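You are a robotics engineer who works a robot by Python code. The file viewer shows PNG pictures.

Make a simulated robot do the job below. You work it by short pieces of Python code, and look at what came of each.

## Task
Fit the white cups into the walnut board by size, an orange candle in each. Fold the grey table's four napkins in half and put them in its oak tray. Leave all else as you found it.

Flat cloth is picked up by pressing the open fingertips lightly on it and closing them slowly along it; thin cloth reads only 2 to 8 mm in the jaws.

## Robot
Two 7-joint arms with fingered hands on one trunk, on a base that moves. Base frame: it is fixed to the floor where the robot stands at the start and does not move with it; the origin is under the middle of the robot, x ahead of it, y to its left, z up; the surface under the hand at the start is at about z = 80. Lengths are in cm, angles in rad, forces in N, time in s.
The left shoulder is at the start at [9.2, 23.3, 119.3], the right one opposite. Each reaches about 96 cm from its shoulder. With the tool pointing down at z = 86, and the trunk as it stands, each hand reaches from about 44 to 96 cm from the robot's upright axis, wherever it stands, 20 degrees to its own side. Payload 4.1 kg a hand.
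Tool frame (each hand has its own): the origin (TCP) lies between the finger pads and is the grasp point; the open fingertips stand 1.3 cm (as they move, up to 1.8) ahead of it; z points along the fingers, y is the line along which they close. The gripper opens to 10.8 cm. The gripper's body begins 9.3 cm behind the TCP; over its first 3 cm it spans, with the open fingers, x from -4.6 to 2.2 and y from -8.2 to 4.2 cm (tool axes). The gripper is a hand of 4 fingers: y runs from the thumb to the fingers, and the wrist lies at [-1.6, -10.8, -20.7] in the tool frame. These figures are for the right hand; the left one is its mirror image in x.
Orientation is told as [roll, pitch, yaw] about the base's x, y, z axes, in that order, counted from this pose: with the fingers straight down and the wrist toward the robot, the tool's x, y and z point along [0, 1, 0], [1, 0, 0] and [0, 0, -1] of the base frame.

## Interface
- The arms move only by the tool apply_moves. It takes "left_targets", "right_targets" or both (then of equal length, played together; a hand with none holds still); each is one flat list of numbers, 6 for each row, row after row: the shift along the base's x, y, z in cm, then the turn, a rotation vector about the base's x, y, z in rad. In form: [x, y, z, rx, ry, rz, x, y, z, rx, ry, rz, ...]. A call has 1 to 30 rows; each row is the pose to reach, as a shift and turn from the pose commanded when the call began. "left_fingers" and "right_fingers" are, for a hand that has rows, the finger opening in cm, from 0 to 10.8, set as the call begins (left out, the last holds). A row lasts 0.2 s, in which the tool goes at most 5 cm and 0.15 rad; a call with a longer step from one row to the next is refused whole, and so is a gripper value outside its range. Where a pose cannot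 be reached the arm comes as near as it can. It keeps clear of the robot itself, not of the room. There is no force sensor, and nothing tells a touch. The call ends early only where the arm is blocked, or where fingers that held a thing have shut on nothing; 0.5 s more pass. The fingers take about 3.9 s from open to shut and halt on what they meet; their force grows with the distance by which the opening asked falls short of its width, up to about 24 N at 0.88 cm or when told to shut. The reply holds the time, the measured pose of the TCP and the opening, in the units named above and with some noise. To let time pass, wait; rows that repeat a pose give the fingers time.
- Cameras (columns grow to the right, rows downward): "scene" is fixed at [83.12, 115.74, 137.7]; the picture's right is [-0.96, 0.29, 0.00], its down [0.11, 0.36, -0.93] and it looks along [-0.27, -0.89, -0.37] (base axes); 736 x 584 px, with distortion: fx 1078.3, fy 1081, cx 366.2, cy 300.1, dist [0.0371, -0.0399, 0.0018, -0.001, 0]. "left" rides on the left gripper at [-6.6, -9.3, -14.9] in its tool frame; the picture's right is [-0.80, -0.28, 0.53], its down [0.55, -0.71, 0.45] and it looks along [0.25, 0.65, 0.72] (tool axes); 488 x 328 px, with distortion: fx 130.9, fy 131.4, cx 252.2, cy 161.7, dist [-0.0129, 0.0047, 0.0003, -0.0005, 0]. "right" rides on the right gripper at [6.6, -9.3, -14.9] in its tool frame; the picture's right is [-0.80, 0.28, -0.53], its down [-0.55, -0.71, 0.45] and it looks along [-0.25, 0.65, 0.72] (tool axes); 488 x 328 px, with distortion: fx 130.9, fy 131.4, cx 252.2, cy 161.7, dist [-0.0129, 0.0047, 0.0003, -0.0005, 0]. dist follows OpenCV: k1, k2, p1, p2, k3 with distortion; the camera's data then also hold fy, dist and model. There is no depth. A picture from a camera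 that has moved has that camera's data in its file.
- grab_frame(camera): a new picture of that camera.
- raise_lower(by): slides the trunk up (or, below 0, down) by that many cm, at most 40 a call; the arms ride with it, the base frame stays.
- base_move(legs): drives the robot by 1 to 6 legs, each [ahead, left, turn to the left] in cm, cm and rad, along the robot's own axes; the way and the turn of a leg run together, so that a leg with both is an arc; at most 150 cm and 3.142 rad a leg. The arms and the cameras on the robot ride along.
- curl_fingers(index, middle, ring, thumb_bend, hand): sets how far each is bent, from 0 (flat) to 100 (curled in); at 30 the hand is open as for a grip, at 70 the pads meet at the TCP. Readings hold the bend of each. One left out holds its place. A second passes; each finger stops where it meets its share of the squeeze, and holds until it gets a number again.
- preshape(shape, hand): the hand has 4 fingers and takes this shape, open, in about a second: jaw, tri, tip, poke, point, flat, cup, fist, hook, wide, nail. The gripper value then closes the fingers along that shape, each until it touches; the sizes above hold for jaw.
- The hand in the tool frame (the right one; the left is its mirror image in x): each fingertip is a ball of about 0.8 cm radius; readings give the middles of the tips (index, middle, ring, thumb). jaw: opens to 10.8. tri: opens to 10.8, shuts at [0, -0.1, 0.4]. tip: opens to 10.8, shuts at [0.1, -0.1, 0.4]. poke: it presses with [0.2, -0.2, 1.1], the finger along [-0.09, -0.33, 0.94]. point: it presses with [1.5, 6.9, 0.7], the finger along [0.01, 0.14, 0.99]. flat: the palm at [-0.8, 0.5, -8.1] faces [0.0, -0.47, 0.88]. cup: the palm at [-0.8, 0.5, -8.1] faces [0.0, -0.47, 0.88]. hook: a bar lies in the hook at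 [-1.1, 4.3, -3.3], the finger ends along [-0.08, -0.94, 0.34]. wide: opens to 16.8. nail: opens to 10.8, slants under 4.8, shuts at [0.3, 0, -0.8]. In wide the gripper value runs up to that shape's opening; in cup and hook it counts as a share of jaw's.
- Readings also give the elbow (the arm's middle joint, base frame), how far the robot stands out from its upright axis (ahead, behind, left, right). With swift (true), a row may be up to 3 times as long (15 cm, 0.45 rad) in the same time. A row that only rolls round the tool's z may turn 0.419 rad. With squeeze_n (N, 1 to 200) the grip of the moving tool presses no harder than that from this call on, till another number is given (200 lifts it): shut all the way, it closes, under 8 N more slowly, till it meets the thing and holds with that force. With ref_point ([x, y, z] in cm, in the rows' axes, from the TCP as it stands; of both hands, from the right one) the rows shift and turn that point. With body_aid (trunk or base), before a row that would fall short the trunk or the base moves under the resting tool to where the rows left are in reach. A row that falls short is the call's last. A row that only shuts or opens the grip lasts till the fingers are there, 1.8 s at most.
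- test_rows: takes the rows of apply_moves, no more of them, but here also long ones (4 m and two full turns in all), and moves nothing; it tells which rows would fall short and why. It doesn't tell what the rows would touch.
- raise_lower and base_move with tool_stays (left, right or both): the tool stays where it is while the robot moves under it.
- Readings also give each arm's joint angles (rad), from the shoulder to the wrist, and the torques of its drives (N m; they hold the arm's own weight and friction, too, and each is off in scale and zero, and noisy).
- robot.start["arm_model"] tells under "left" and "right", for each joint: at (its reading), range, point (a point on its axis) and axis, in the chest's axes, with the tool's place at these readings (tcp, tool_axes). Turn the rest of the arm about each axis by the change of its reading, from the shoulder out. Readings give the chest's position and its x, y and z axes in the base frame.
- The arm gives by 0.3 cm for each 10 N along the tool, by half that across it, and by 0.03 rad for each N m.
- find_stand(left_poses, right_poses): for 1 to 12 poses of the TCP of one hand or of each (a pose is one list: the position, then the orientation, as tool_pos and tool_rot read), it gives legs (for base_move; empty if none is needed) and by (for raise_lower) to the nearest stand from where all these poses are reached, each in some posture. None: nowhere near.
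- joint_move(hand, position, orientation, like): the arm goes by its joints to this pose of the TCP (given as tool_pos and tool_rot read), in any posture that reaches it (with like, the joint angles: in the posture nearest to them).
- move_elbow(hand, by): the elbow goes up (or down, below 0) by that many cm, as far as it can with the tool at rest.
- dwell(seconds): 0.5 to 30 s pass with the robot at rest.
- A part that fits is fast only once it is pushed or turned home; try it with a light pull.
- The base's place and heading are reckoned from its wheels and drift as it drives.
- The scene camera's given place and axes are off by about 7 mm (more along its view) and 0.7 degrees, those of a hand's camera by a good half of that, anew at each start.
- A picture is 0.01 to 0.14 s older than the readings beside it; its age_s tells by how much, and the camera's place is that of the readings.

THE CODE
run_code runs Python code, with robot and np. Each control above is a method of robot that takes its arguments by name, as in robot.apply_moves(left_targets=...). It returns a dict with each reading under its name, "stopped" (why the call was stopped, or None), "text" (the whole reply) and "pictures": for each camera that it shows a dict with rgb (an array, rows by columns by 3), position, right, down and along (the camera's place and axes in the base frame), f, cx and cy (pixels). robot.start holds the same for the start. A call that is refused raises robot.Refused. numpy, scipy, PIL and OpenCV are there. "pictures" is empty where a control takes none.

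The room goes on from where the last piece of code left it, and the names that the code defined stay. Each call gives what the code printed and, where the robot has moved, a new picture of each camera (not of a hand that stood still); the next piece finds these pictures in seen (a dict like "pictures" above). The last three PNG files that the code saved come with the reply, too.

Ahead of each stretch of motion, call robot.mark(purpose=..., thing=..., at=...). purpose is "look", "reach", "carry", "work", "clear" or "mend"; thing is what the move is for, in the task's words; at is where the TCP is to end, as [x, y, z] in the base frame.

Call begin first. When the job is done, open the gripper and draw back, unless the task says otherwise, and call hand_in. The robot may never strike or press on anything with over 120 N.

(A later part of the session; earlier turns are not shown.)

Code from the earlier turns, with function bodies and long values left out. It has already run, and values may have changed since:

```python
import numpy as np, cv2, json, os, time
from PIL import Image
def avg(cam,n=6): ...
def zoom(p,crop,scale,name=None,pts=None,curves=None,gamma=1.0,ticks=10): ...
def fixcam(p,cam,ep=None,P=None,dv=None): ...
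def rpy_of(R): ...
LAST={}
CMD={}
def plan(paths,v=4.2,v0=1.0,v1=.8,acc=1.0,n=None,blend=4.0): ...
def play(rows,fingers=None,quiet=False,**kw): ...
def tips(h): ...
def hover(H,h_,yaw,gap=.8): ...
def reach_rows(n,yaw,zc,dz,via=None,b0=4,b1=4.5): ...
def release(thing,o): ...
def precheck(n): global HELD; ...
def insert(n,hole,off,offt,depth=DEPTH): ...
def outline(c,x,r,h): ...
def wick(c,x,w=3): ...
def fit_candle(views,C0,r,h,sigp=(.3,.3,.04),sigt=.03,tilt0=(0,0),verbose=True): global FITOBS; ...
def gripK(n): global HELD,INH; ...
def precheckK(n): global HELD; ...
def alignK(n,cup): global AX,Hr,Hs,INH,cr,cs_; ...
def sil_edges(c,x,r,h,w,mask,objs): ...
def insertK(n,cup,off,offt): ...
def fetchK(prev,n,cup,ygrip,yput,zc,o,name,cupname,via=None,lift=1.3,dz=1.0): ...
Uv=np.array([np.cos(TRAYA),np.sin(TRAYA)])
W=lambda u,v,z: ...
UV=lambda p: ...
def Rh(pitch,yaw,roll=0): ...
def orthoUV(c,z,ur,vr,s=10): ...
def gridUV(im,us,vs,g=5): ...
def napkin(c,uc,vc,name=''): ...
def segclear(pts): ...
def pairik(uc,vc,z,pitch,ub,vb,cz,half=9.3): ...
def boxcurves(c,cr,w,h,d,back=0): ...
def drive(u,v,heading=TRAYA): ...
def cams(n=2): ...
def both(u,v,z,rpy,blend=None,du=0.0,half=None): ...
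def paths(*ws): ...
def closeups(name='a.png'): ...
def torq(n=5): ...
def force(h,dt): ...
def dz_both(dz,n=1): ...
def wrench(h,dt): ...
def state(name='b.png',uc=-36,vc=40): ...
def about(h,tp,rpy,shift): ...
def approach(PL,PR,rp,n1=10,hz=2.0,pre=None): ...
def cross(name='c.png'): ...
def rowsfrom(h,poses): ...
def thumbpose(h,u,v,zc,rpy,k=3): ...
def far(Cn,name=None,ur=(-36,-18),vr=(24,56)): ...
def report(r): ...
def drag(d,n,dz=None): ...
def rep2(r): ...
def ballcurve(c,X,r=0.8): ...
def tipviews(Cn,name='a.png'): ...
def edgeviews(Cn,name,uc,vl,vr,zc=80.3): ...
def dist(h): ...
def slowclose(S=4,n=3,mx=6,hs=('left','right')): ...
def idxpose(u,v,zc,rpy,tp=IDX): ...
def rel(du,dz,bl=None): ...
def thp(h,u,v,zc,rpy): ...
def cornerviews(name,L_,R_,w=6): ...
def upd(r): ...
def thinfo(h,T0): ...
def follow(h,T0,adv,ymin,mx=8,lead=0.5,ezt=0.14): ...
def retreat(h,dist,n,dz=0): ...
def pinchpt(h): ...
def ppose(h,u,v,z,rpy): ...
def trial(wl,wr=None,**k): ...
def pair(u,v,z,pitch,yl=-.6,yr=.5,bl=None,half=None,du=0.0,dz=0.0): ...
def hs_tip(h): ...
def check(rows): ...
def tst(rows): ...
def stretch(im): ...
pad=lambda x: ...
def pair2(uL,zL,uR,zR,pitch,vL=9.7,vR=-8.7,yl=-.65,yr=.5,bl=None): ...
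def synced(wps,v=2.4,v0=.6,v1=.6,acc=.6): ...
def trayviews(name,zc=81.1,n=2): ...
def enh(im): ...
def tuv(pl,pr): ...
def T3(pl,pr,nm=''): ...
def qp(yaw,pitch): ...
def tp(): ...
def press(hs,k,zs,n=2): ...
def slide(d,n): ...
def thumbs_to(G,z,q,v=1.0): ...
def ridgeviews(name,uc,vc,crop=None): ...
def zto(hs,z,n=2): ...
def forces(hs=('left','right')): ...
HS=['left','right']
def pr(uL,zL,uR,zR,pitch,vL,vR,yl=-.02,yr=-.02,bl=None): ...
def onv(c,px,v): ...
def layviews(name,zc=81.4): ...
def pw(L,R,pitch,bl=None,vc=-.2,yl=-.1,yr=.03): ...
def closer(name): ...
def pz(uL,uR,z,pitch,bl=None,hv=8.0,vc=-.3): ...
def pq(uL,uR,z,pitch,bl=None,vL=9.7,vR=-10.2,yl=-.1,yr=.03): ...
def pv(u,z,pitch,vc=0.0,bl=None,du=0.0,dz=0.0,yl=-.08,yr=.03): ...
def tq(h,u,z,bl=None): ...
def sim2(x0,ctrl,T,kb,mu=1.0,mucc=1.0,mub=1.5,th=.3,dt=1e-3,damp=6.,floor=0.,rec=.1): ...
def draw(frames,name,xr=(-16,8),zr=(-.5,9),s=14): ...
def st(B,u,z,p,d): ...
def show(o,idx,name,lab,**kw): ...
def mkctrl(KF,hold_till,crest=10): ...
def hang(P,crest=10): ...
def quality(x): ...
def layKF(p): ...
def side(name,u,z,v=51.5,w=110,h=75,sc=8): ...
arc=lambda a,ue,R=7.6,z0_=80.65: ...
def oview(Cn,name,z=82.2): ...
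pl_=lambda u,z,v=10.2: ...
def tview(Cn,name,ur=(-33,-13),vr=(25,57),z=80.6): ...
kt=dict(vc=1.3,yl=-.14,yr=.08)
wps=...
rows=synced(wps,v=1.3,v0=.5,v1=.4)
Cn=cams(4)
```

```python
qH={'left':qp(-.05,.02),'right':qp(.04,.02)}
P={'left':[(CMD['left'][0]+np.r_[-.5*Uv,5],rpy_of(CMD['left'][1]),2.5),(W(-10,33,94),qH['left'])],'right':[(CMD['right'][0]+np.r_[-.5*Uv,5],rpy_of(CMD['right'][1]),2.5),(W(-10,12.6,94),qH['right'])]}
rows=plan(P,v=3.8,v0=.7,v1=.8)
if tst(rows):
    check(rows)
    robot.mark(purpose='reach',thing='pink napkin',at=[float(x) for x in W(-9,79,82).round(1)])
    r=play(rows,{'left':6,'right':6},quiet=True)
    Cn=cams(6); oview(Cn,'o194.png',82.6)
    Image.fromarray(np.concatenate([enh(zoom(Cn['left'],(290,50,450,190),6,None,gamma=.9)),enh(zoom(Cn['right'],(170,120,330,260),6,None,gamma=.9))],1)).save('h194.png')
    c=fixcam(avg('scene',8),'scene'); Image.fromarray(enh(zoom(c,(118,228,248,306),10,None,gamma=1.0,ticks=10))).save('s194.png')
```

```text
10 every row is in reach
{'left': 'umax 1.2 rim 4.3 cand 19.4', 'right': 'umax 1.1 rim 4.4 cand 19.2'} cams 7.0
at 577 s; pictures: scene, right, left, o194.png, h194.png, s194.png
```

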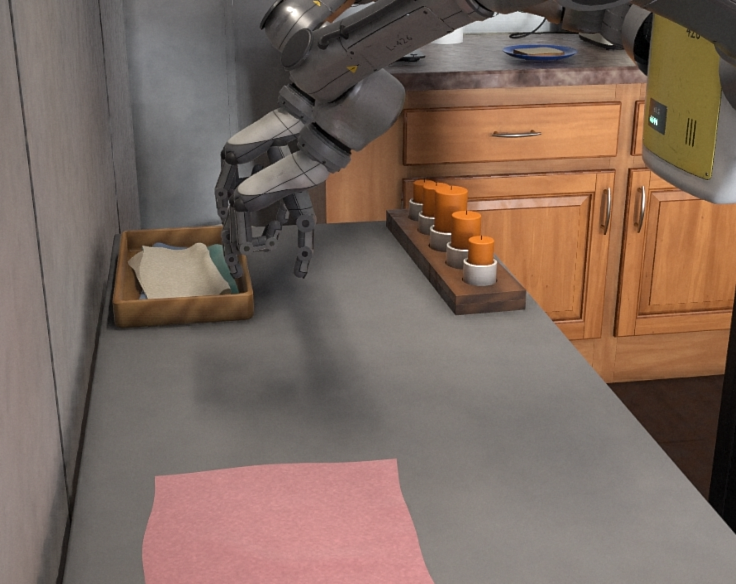

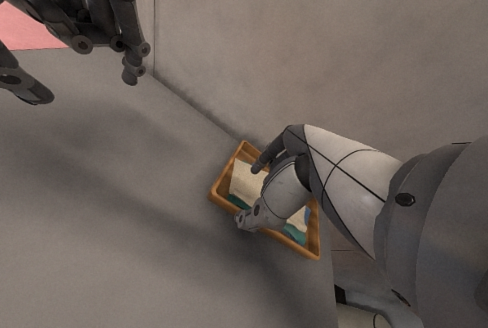

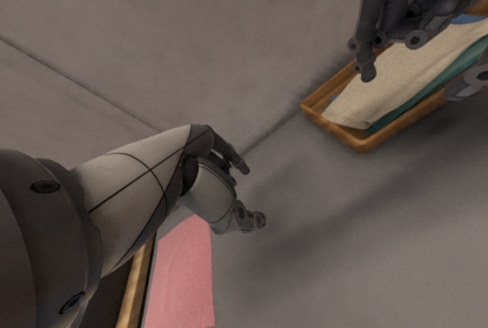

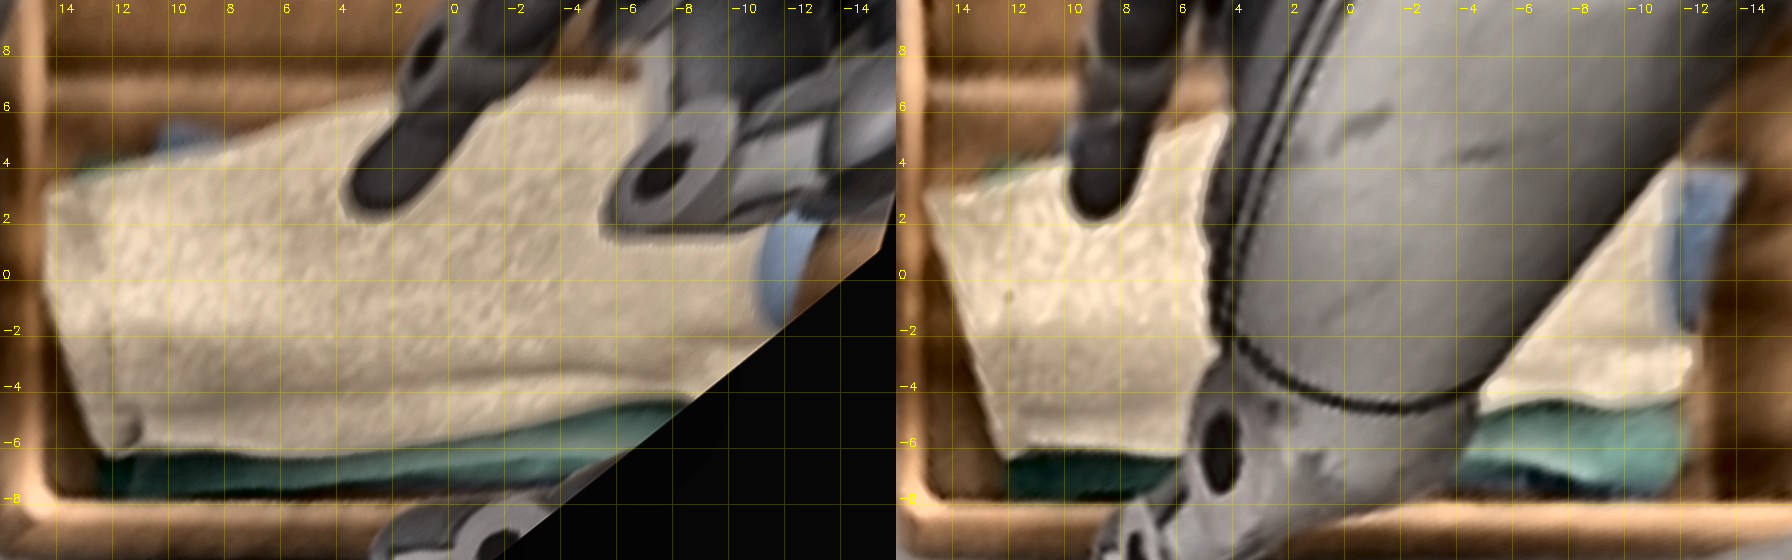

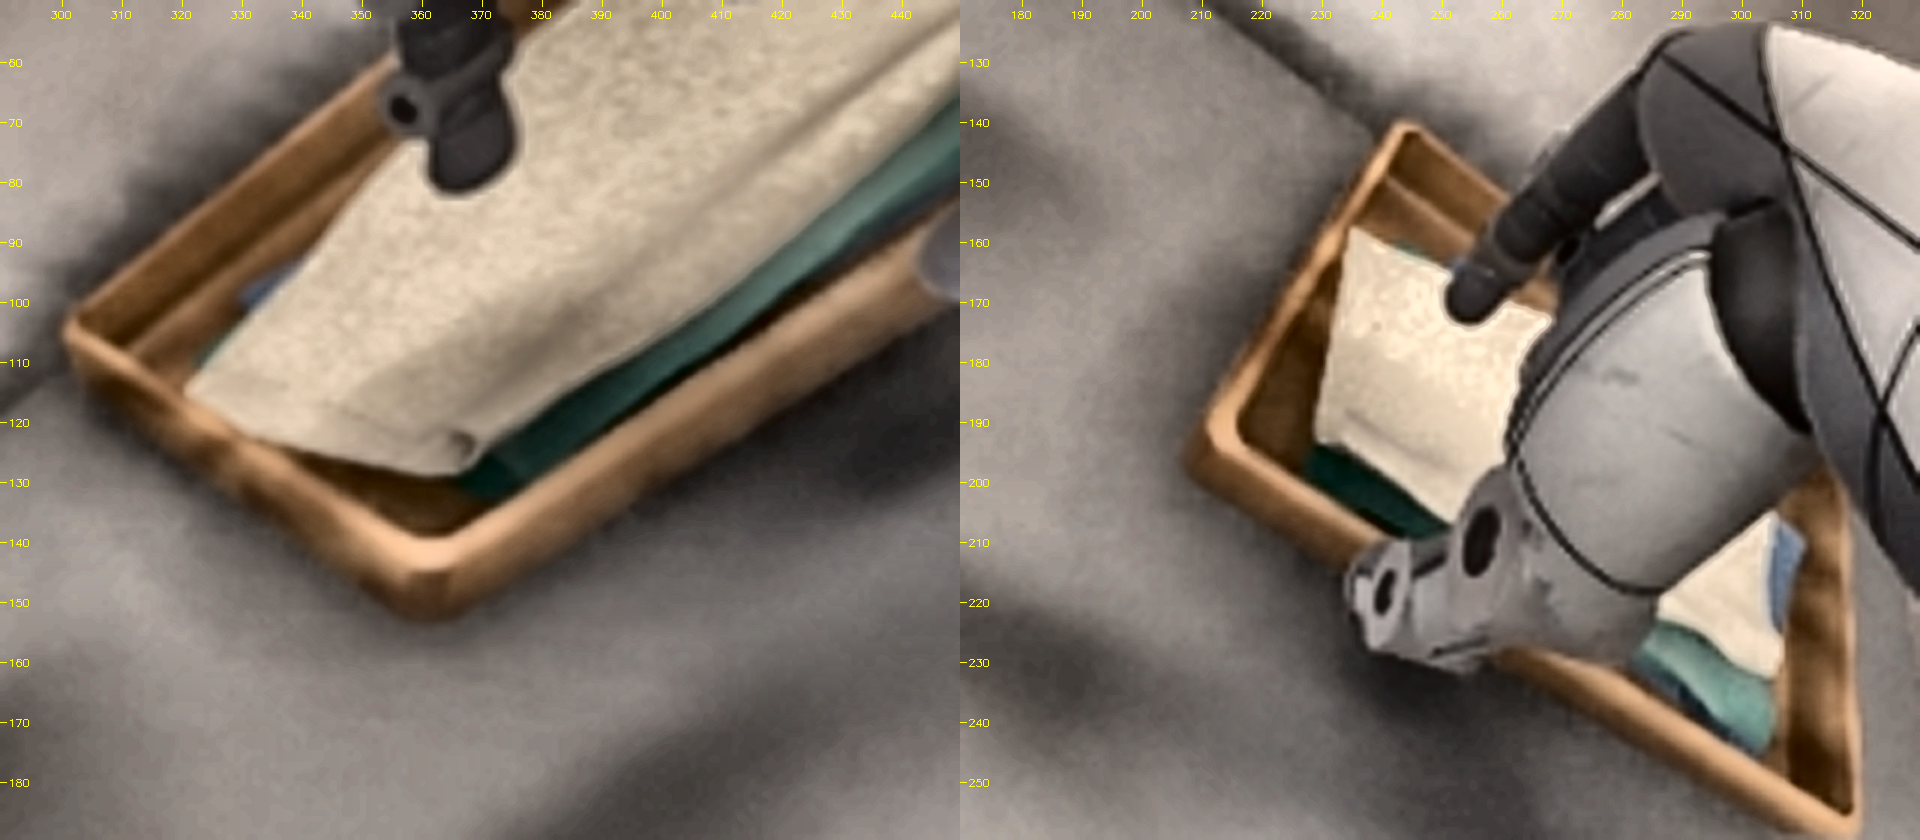

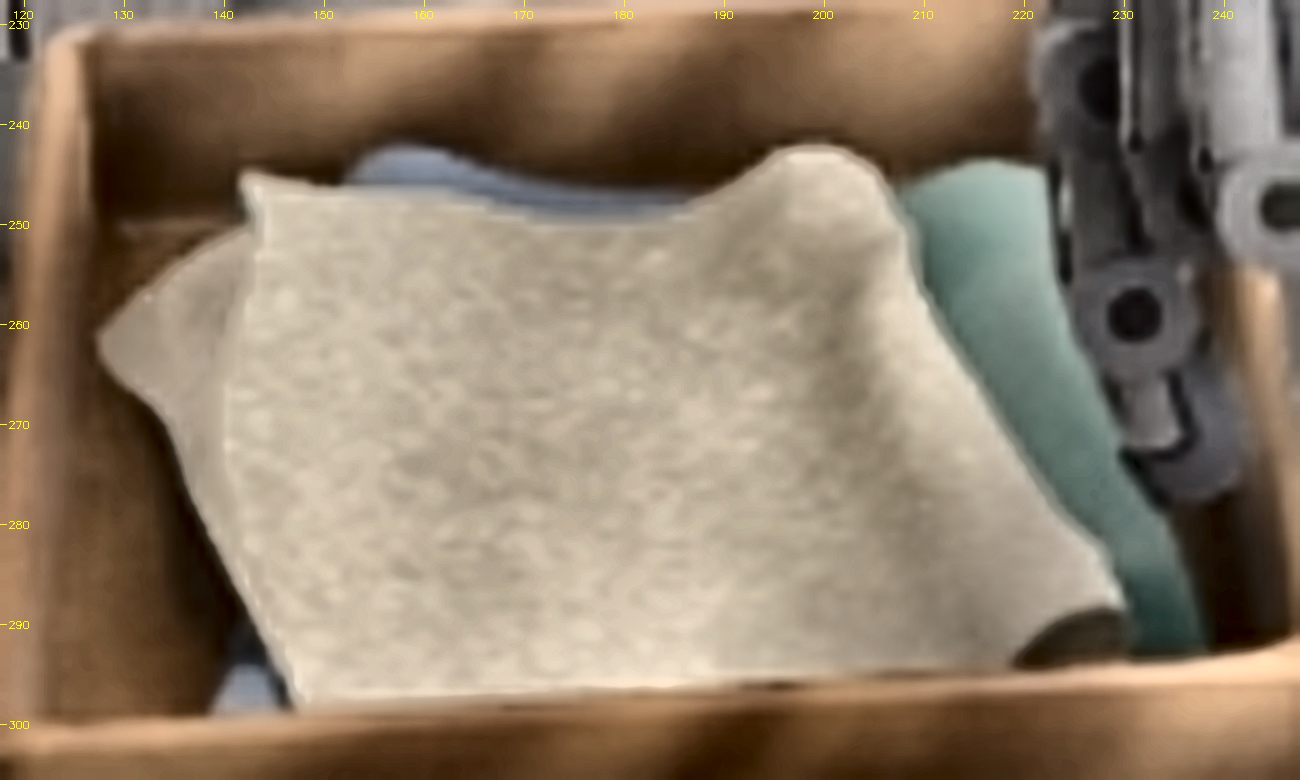

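```python
r=drive(-81.0,54); tp()
Cn=cams(4); Cn['scene']=fixcam(avg('scene',4),'scene')
for k in Cn:
    try: napkin(Cn[k],-8.6,68.5,k)
    except Exception as e: print(k,e)
ims=[gridUV(enh(im),us,vs,g=2) for im,us,vs in (orthoUV(Cn[k],80.3,(-24,7),(53,85),19) for k in Cn)]
Image.fromarray(np.concatenate(ims,1)).save('o195.png')
```

```text
t=579.4 stopped=None base=[-7.9, 24.99, -0.119]
 left pos [63.86, 32.05, 94.04] rot [0.005, -0.023, -0.178] open 5.74 bend [48.0, 93.0, 95.0, 49.0] q [ 1.86  0.91 -2.    1.58 -1.84  0.7  -1.92]
 right pos [61.31, 11.76, 94.0] rot [0.0, -0.023, -0.08] open 6.15 bend [47.0, 93.0, 95.0, 47.0] q [ 1.63  0.74 -1.53  1.51 -2.03  1.08 -1.89]
 base uv [-80.9  54.8]
left idx/th [([-6.8, 69.8], 93.75), ([-14.2, 70.6], 93.71)] d 7.50
right idx/th [([-6.8, 49.7], 93.75), ([-14.4, 49.1], 93.69)] d 7.62
left far,near,mid {9.3: (4.1, -20.5, -8.2), 0: (4.5, -20.8, -8.15), -9.3: (3.5, -21.4, -8.95)} left,right [(80.7, 56.6), (75.4, 56.3), (81.7, 57.3)]
right far,near,mid {9.3: (3.8, -17.1, -6.65), 0: (4.3, -20.8, -8.25), -9.3: (3.3, -21.4, -9.05)} left,right [(81.0, 56.7), (81.4, 56.3), (77.1, 57.4)]
scene far,near,mid {9.3: (-17.2, -20.7, -18.95), 0: (4.4, -20.8, -8.2), -9.3: (3.5, -21.3, -8.9)} left,right [(74.8, 56.1), (76.3, 55.8), (77.8, 56.9)]
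at 579 s; pictures: scene, right, left, o195.png
```

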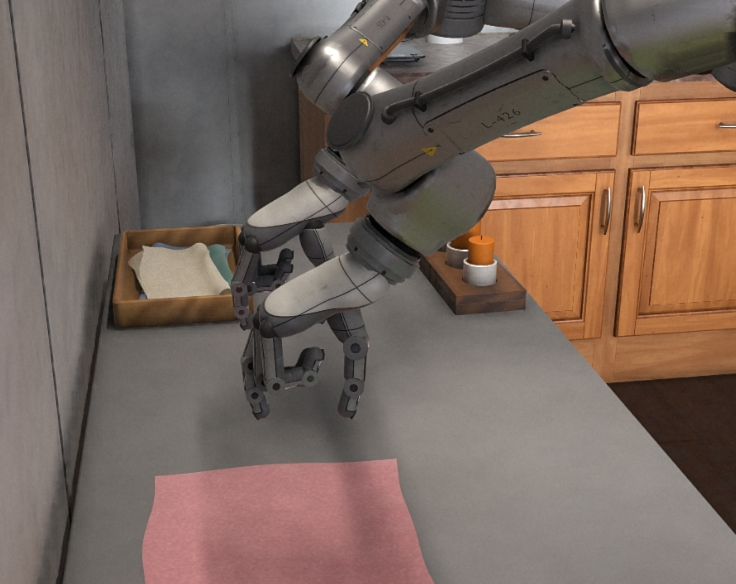

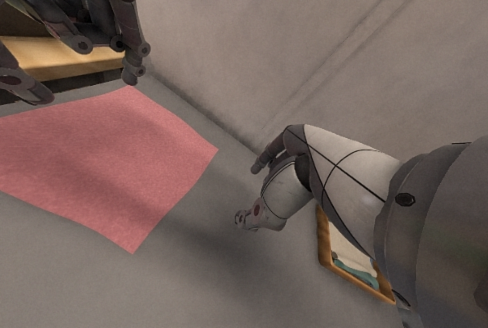

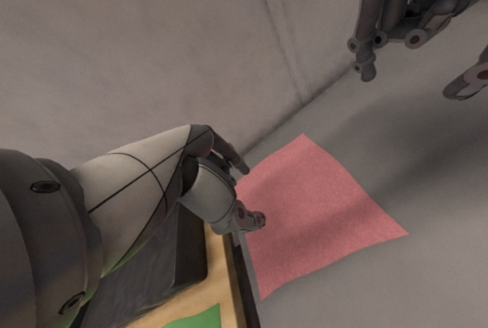

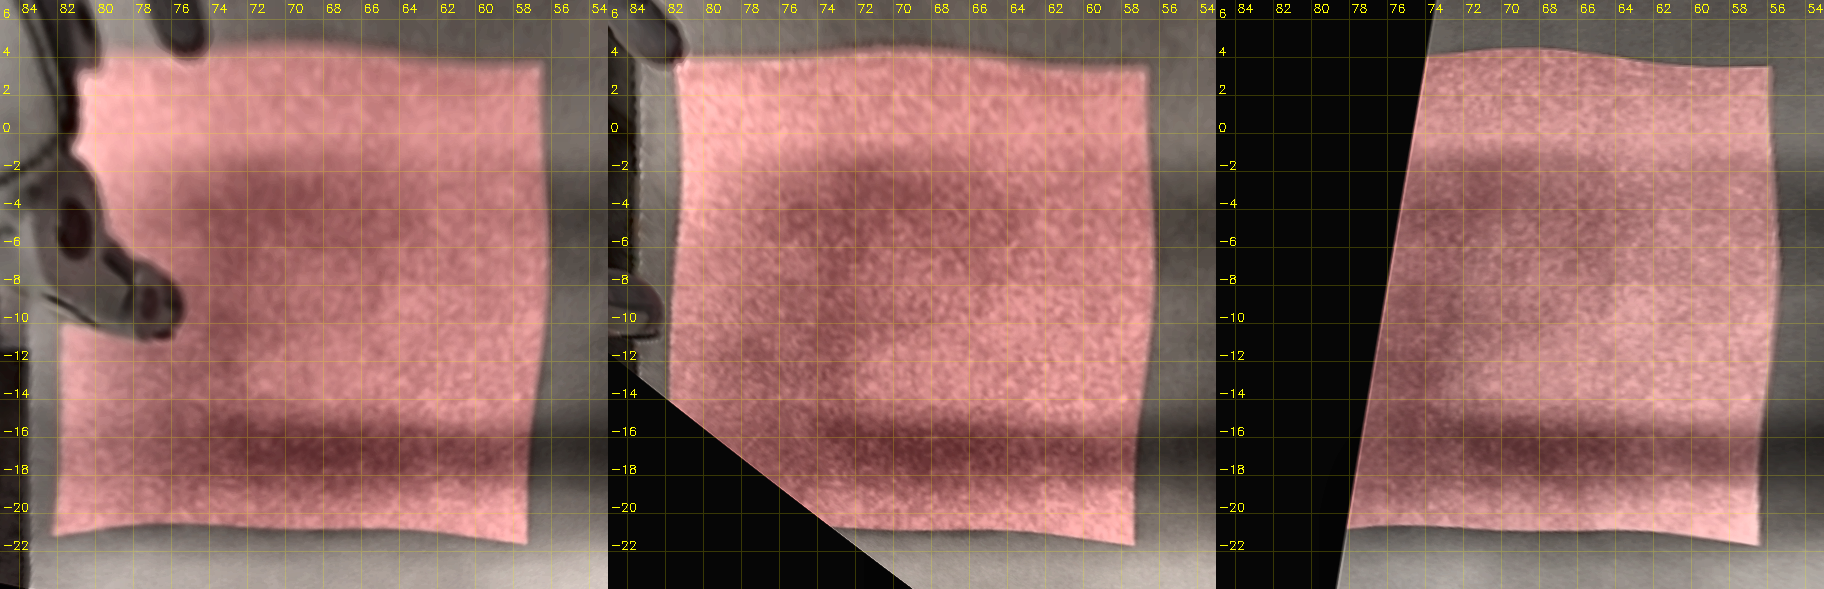

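```python
qH={'left':qp(-.05,.01),'right':qp(.02,.01)}
G={'left':(-9.0,79.2),'right':(-9.5,59.0)}
rows=plan({h:[(W(G[h][0],G[h][1]-1.0,85.5),qH[h],2.0),(W(*G[h],83.3),qH[h],1),(W(*G[h],81.9),qH[h])] for h in HS},v=3.4,v0=.8,v1=.5,acc=.7)
if tst(rows):
    check(rows)
    r=play(rows,quiet=True); tp(); TQ0={h:np.array(LAST[h+'_joint torques']) for h in HS}
    zc={h:CMD[h][0][2]+(80.78-tips(h)[[0,3],2].mean()) for h in HS}; print(zc)
    r=play(zto(HS,zc,2),quiet=True); forces(); tp()
```

```text
8 every row is in reach
{'left': 'umax -4.1 rim 53.1 cand 48.4', 'right': 'umax -4.7 rim 33.6 cand 34.1'} cams 7.7
left idx/th [([-5.3, 79.3], 81.5), ([-12.8, 80.0], 81.57)] d 7.50
right idx/th [([-5.7, 59.3], 81.63), ([-13.3, 58.8], 81.66)] d 7.62
{'left': np.float64(81.14543204045407), 'right': np.float64(81.03917641708331)}
   left ez 0.23 open 5.75 F [-1.3 -0.   8. ]
   right ez 0.27 open 6.13 F [-2.1 -1.2  8.4]
left idx/th [([-5.3, 79.2], 81.04), ([-12.8, 80.0], 81.11)] d 7.50
right idx/th [([-5.8, 59.3], 81.01), ([-13.4, 58.8], 81.05)] d 7.62
at 582 s; pictures: scene, right, left
```

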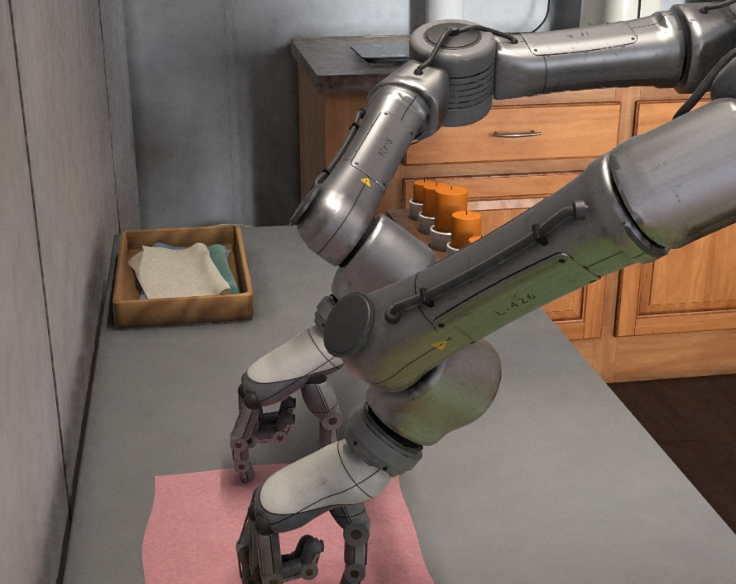

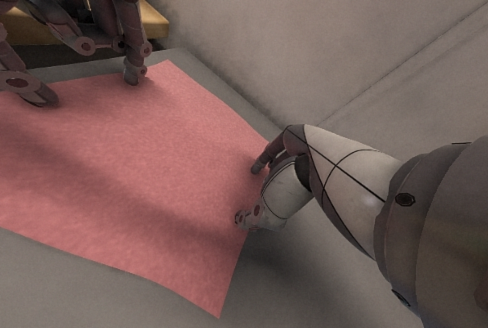

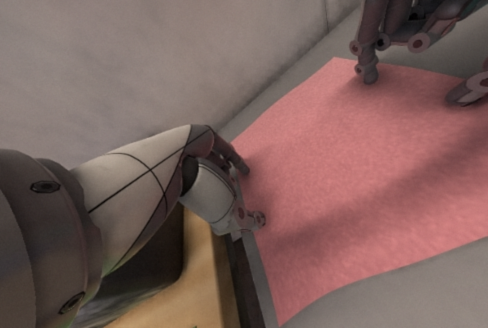

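```python
robot.mark(purpose='work',thing='pink napkin',at=[float(x) for x in CMD['left'][0].round(1)])
r=play(slide({'left':(0,0,.07),'right':(0,0,.08)},1),{'left':3.4,'right':3.4},quiet=True,squeeze_n=7); forces(); tp()
Cn=ridgeviews('196',-9,69)
Image.fromarray(np.concatenate([enh(zoom(Cn['left'],(220,40,470,260),4,None,gamma=1.0)),enh(zoom(Cn['right'],(30,40,280,260),4,None,gamma=1.0))],1)).save('h196.png')
```

```text
left ez 0.04 open 3.51 F [-2.4  0.4  2.4]
   right ez 0.18 open 3.86 F [-2.6  0.6  5.6]
left idx/th [([-7.4, 79.2], 81.08), ([-11.1, 79.7], 81.14)] d 3.74
right idx/th [([-8.0, 59.4], 81.12), ([-12.7, 58.9], 81.01)] d 4.68
at 584 s; pictures: scene, right, left, o196.png, s196.png, h196.png
```

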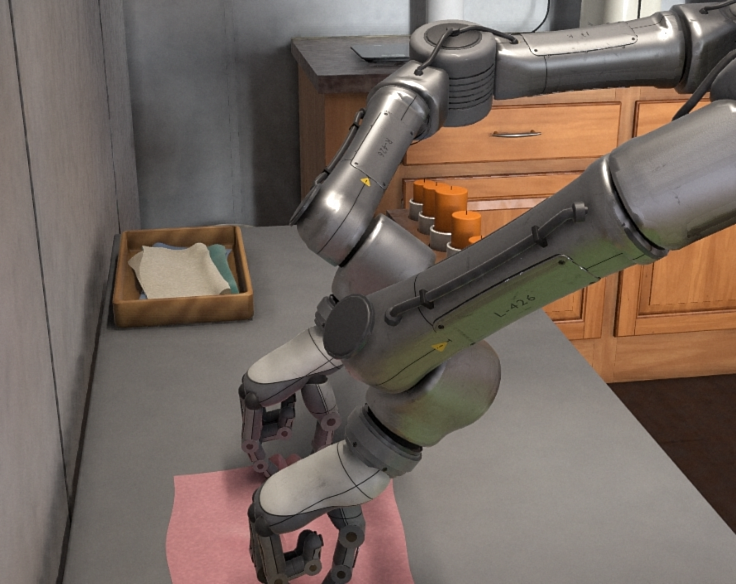

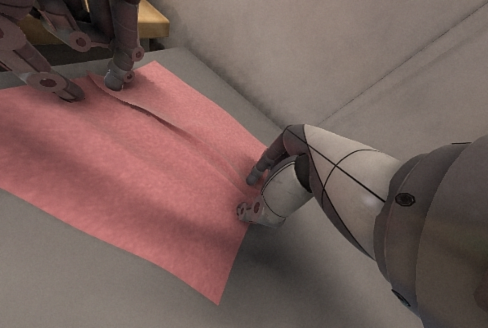

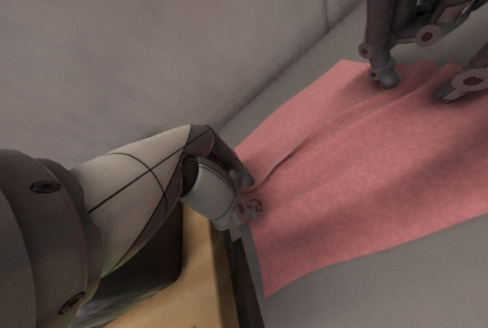

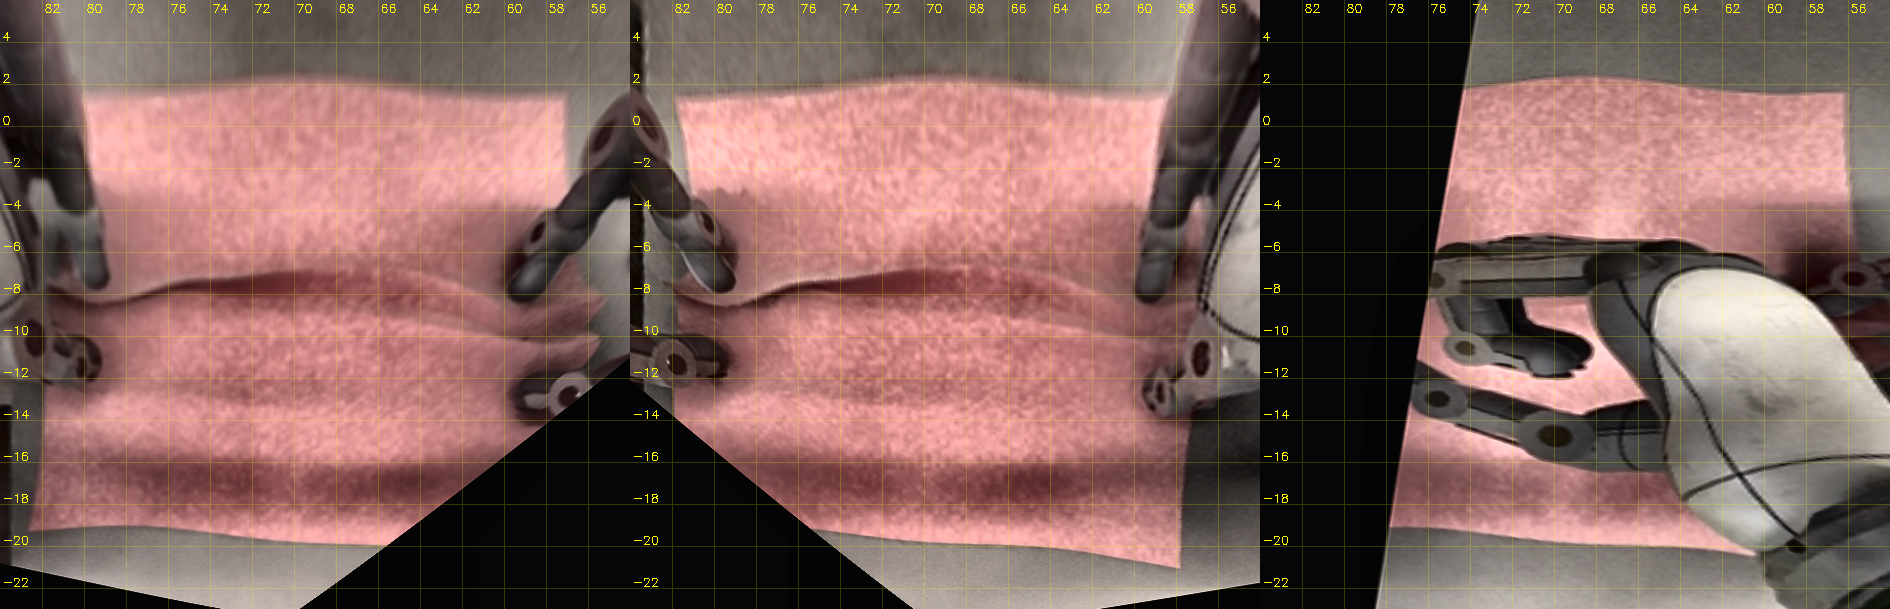

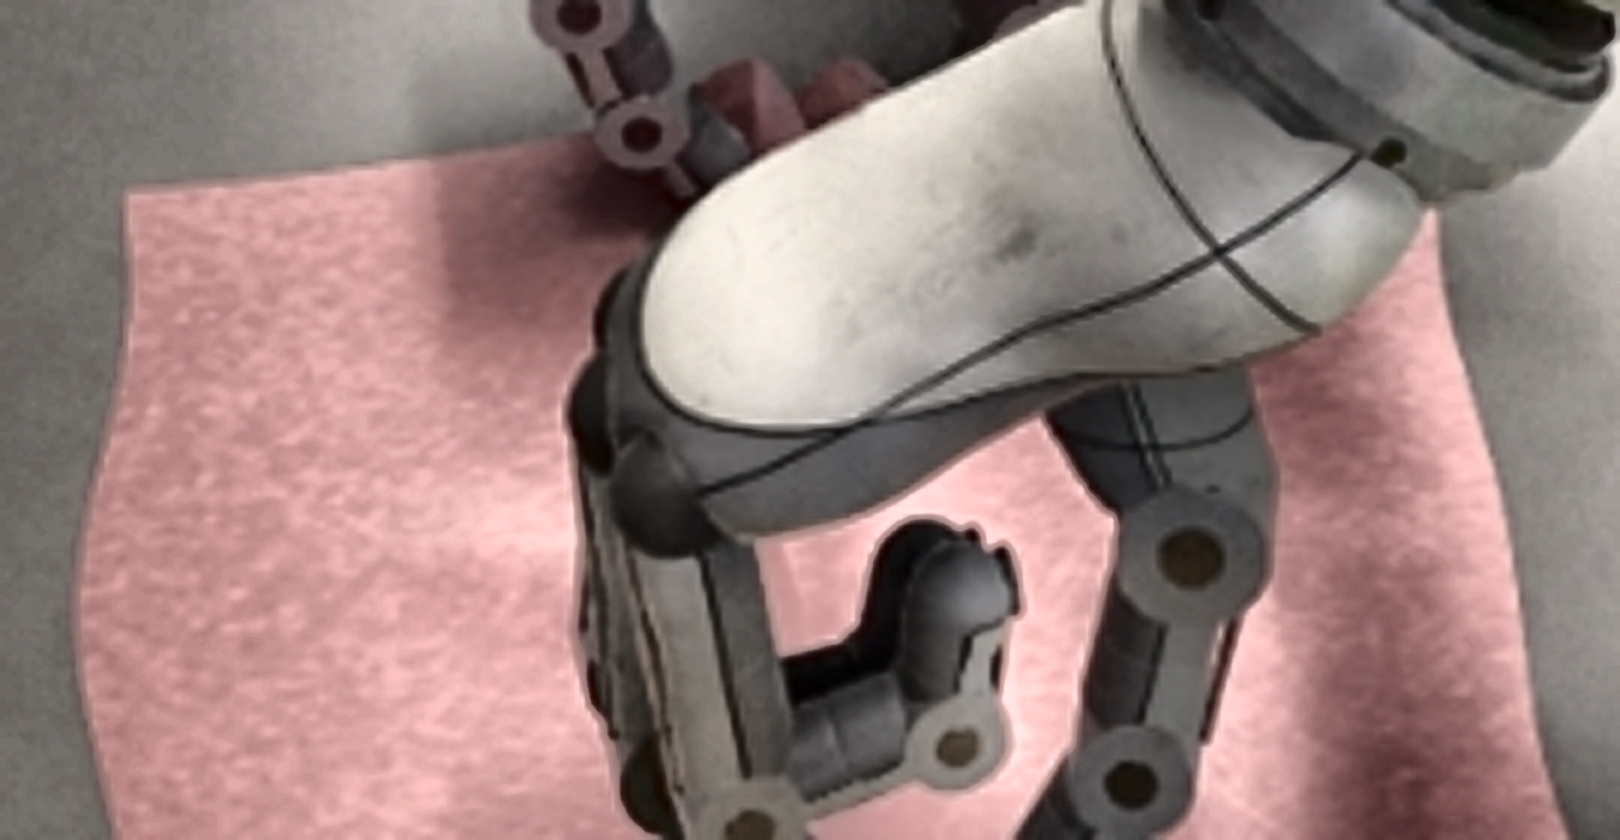

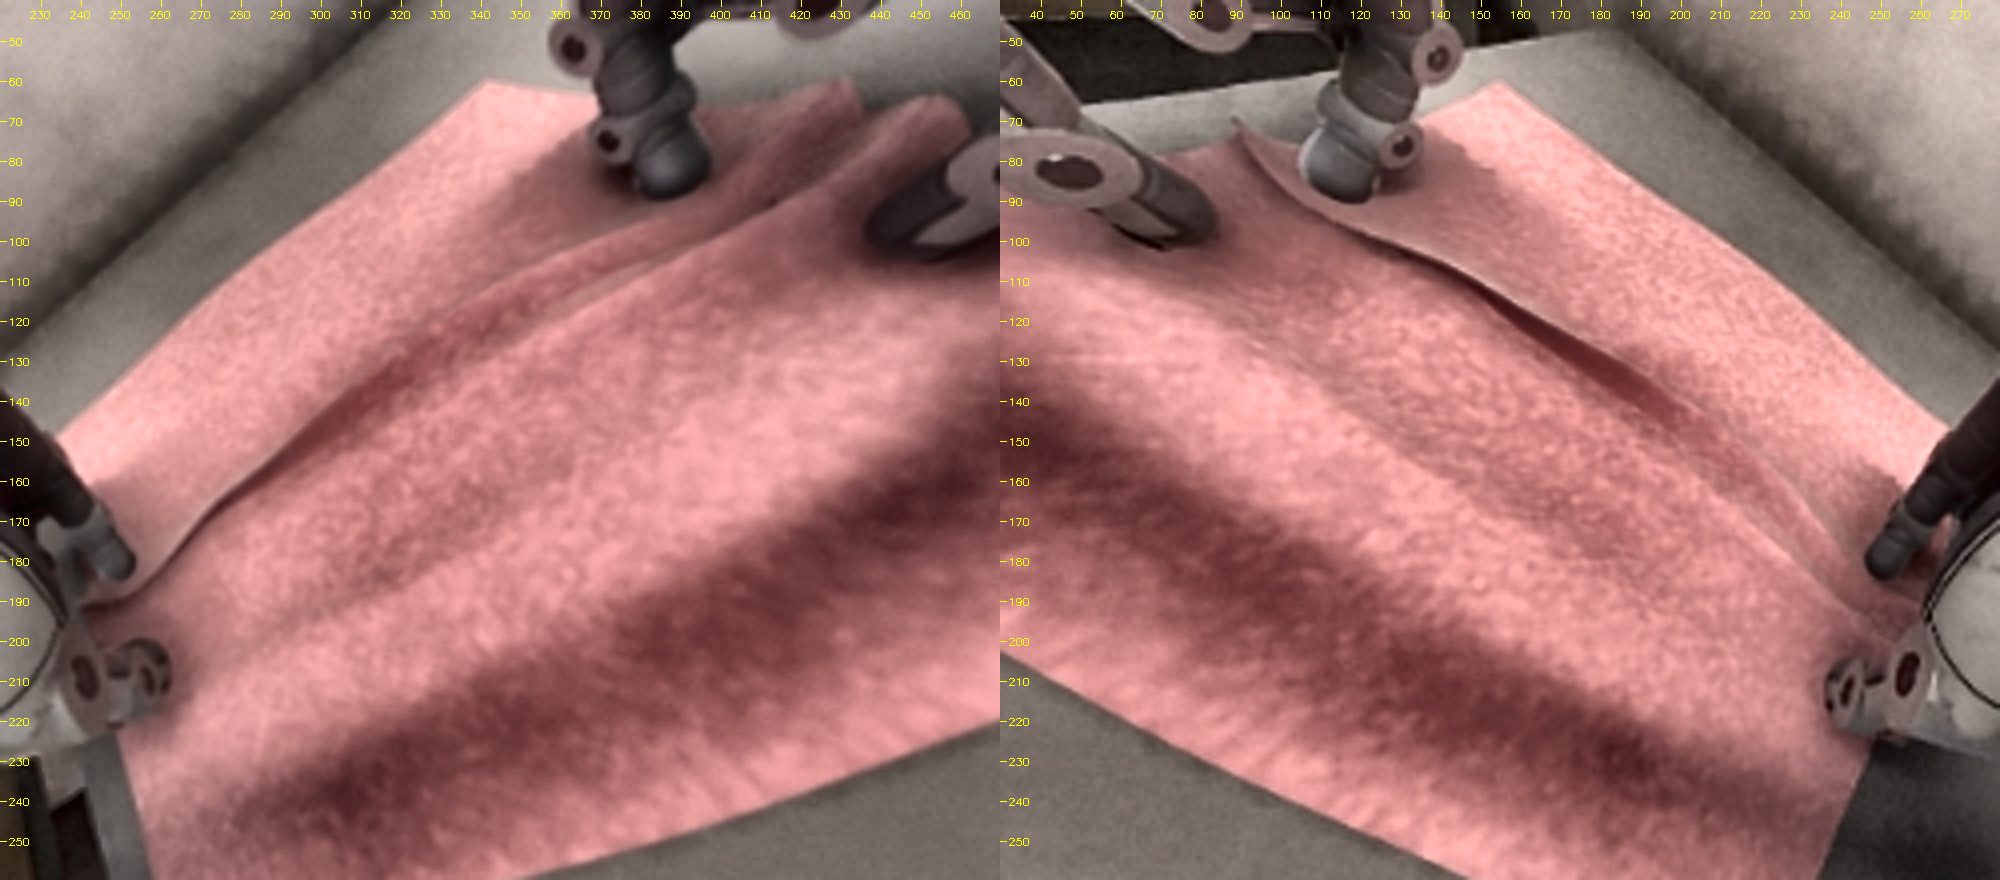

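```python
qH={'left':qp(-.05,.03),'right':qp(.02,.03)}
G={'left':(-7.3,79.0),'right':(-8.3,59.4)}
P={h:[(CMD[h][0]+[0,0,1.7],qH[h],.4),(W(*G[h],83.0),qH[h],.4),(W(*G[h],81.5 if h=='left' else 81.42),qH[h])] for h in HS}
rows=plan(P,v=.9,v0=.6,v1=.4)
robot.mark(purpose='reach',thing='pink napkin',at=[float(x) for x in W(*G['left'],81.45).round(1)])
r=play(rows,{'left':3.6,'right':3.0},quiet=True,squeeze_n=200); forces(); tp()
def rview(name):
    Cn=cams(4)
    Image.fromarray(np.concatenate([enh(zoom(Cn['left'],(220,40,470,260),4,None,gamma=1.0)),enh(zoom(Cn['right'],(30,40,280,260),4,None,gamma=1.0))],1)).save('h'+name+'.png')
    tview(Cn,'o'+name+'.png',ur=(-22,4),vr=(53,85),z=80.3); return Cn
Cn=rview('197')
```

```text
left ez -0.02 open 3.7 F [ 0.1 -0.6  0.9]
   right ez -0.02 open 2.96 F [0.6 0.2 1.3]
left idx/th [([-4.8, 79.1], 81.04), ([-9.8, 79.6], 81.12)] d 5.08
right idx/th [([-5.9, 59.7], 80.89), ([-10.5, 59.5], 80.99)] d 4.59
at 585 s; pictures: scene, right, left, h197.png, o197.png
```

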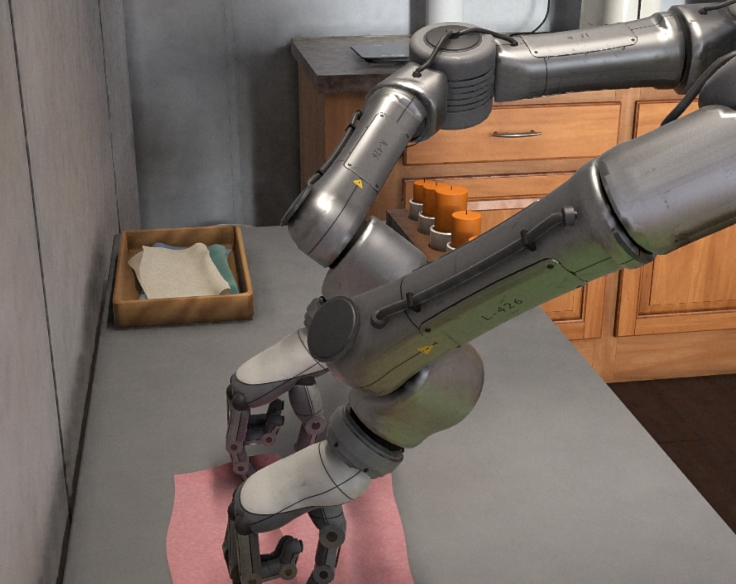

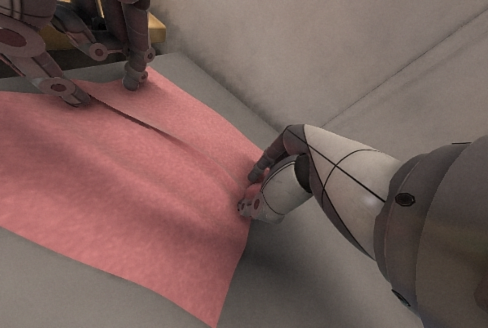

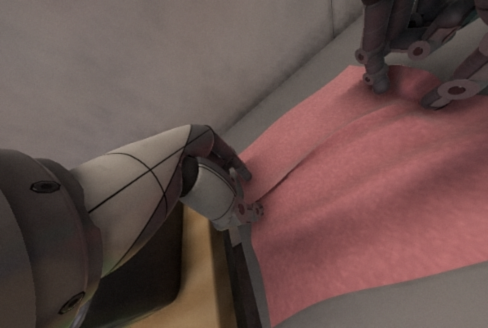

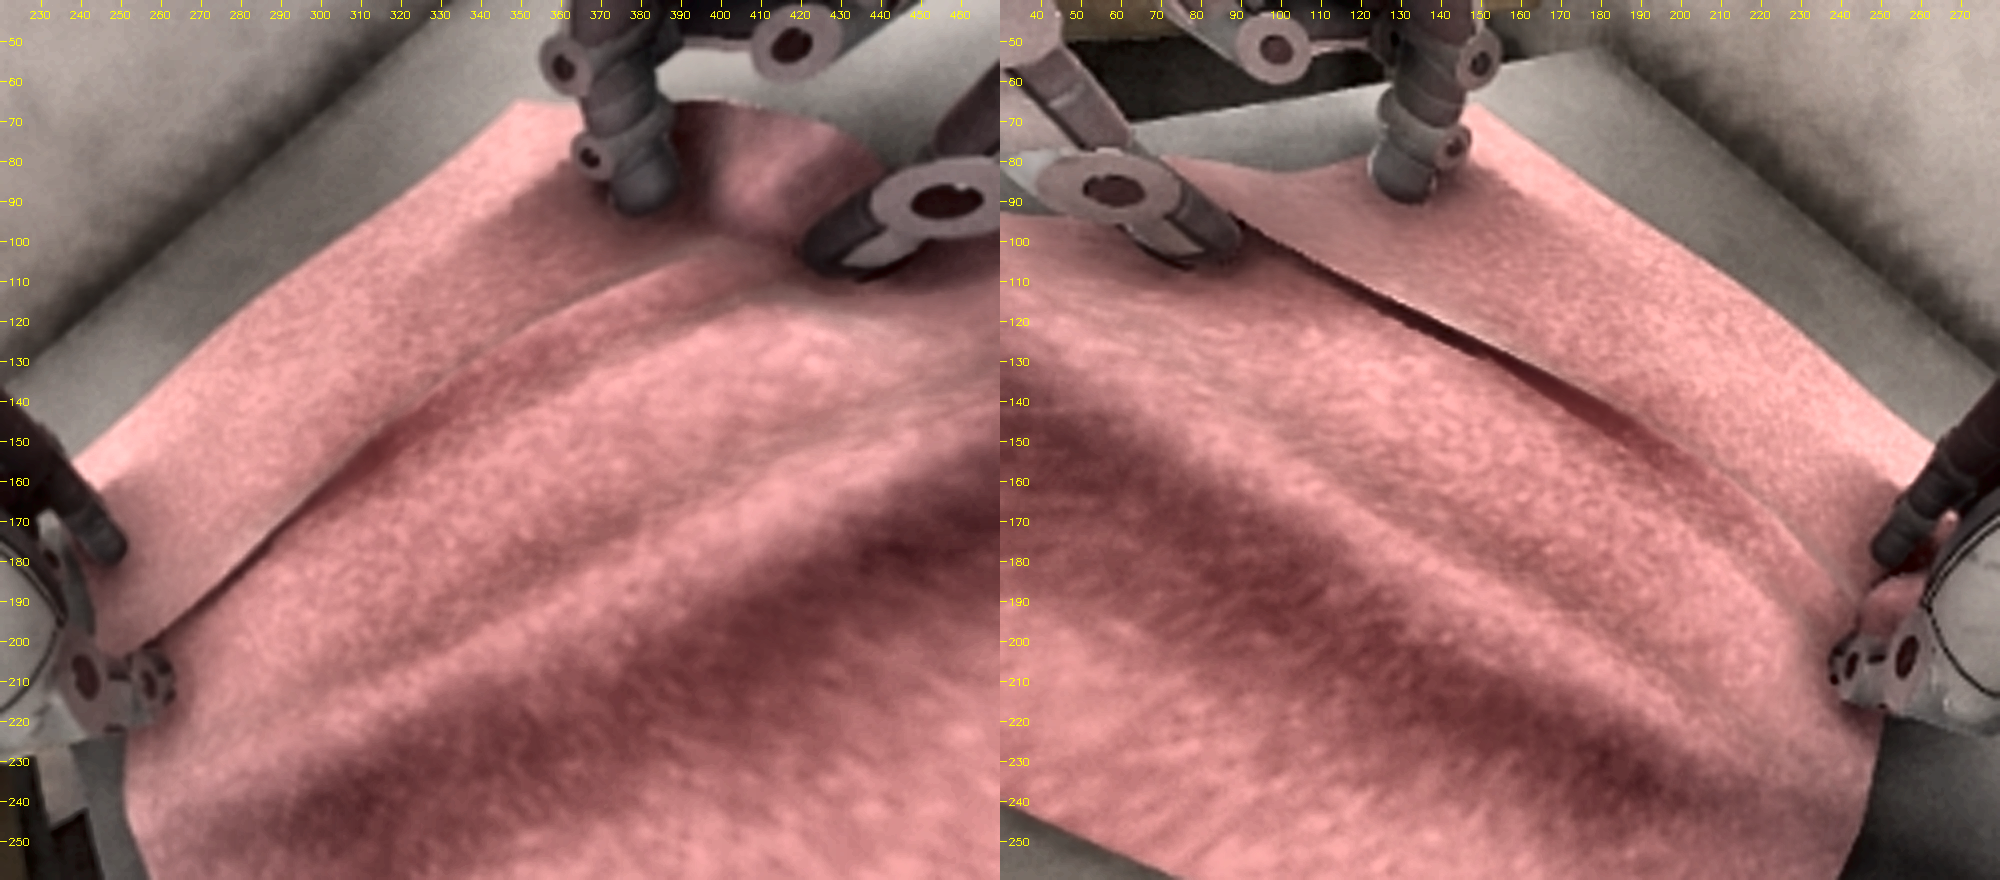

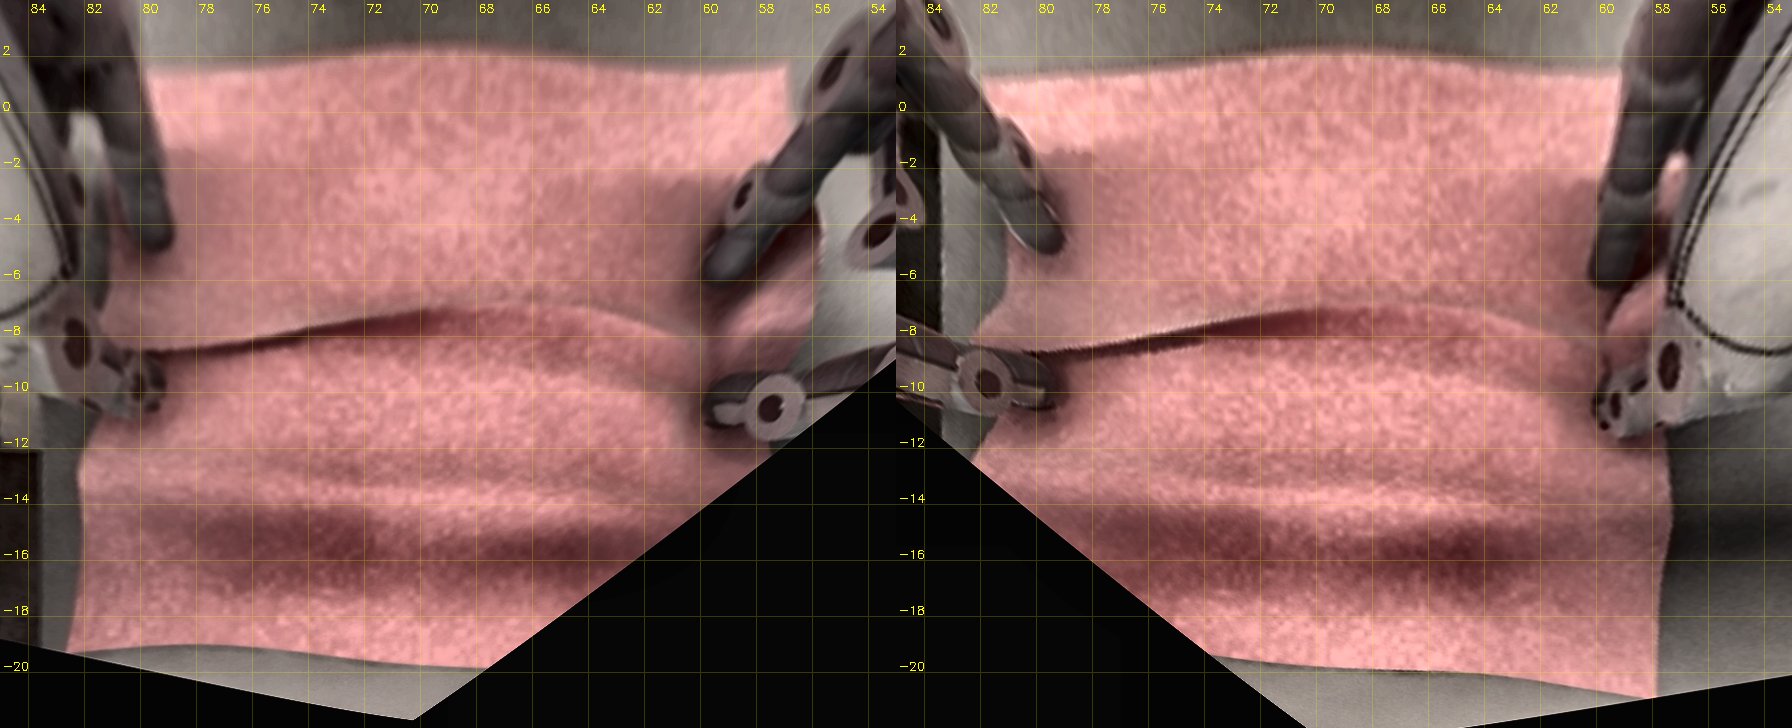

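```python
r=play(slide({'left':(.5,0,0),'right':(.4,0,0)},3),{'left':1.6,'right':1.4},quiet=True,squeeze_n=6.5); forces(); tp()
Cn=rview('198'); Cn['scene']=fixcam(avg('scene',3),'scene'); tipviews(Cn,'t198.png')
```

```text
left ez -0.05 open 2.02 F [-3.7  0.5  1.9]
   right ez 0.00 open 1.48 F [ 0.7 -0.   0.7]
left idx/th [([-5.4, 79.1], 81.15), ([-8.4, 79.3], 81.07)] d 3.01
right idx/th [([-6.8, 59.8], 81.15), ([-9.3, 59.6], 81.17)] d 2.51
at 587 s; pictures: scene, right, left, h198.png, o198.png, t198.png
```

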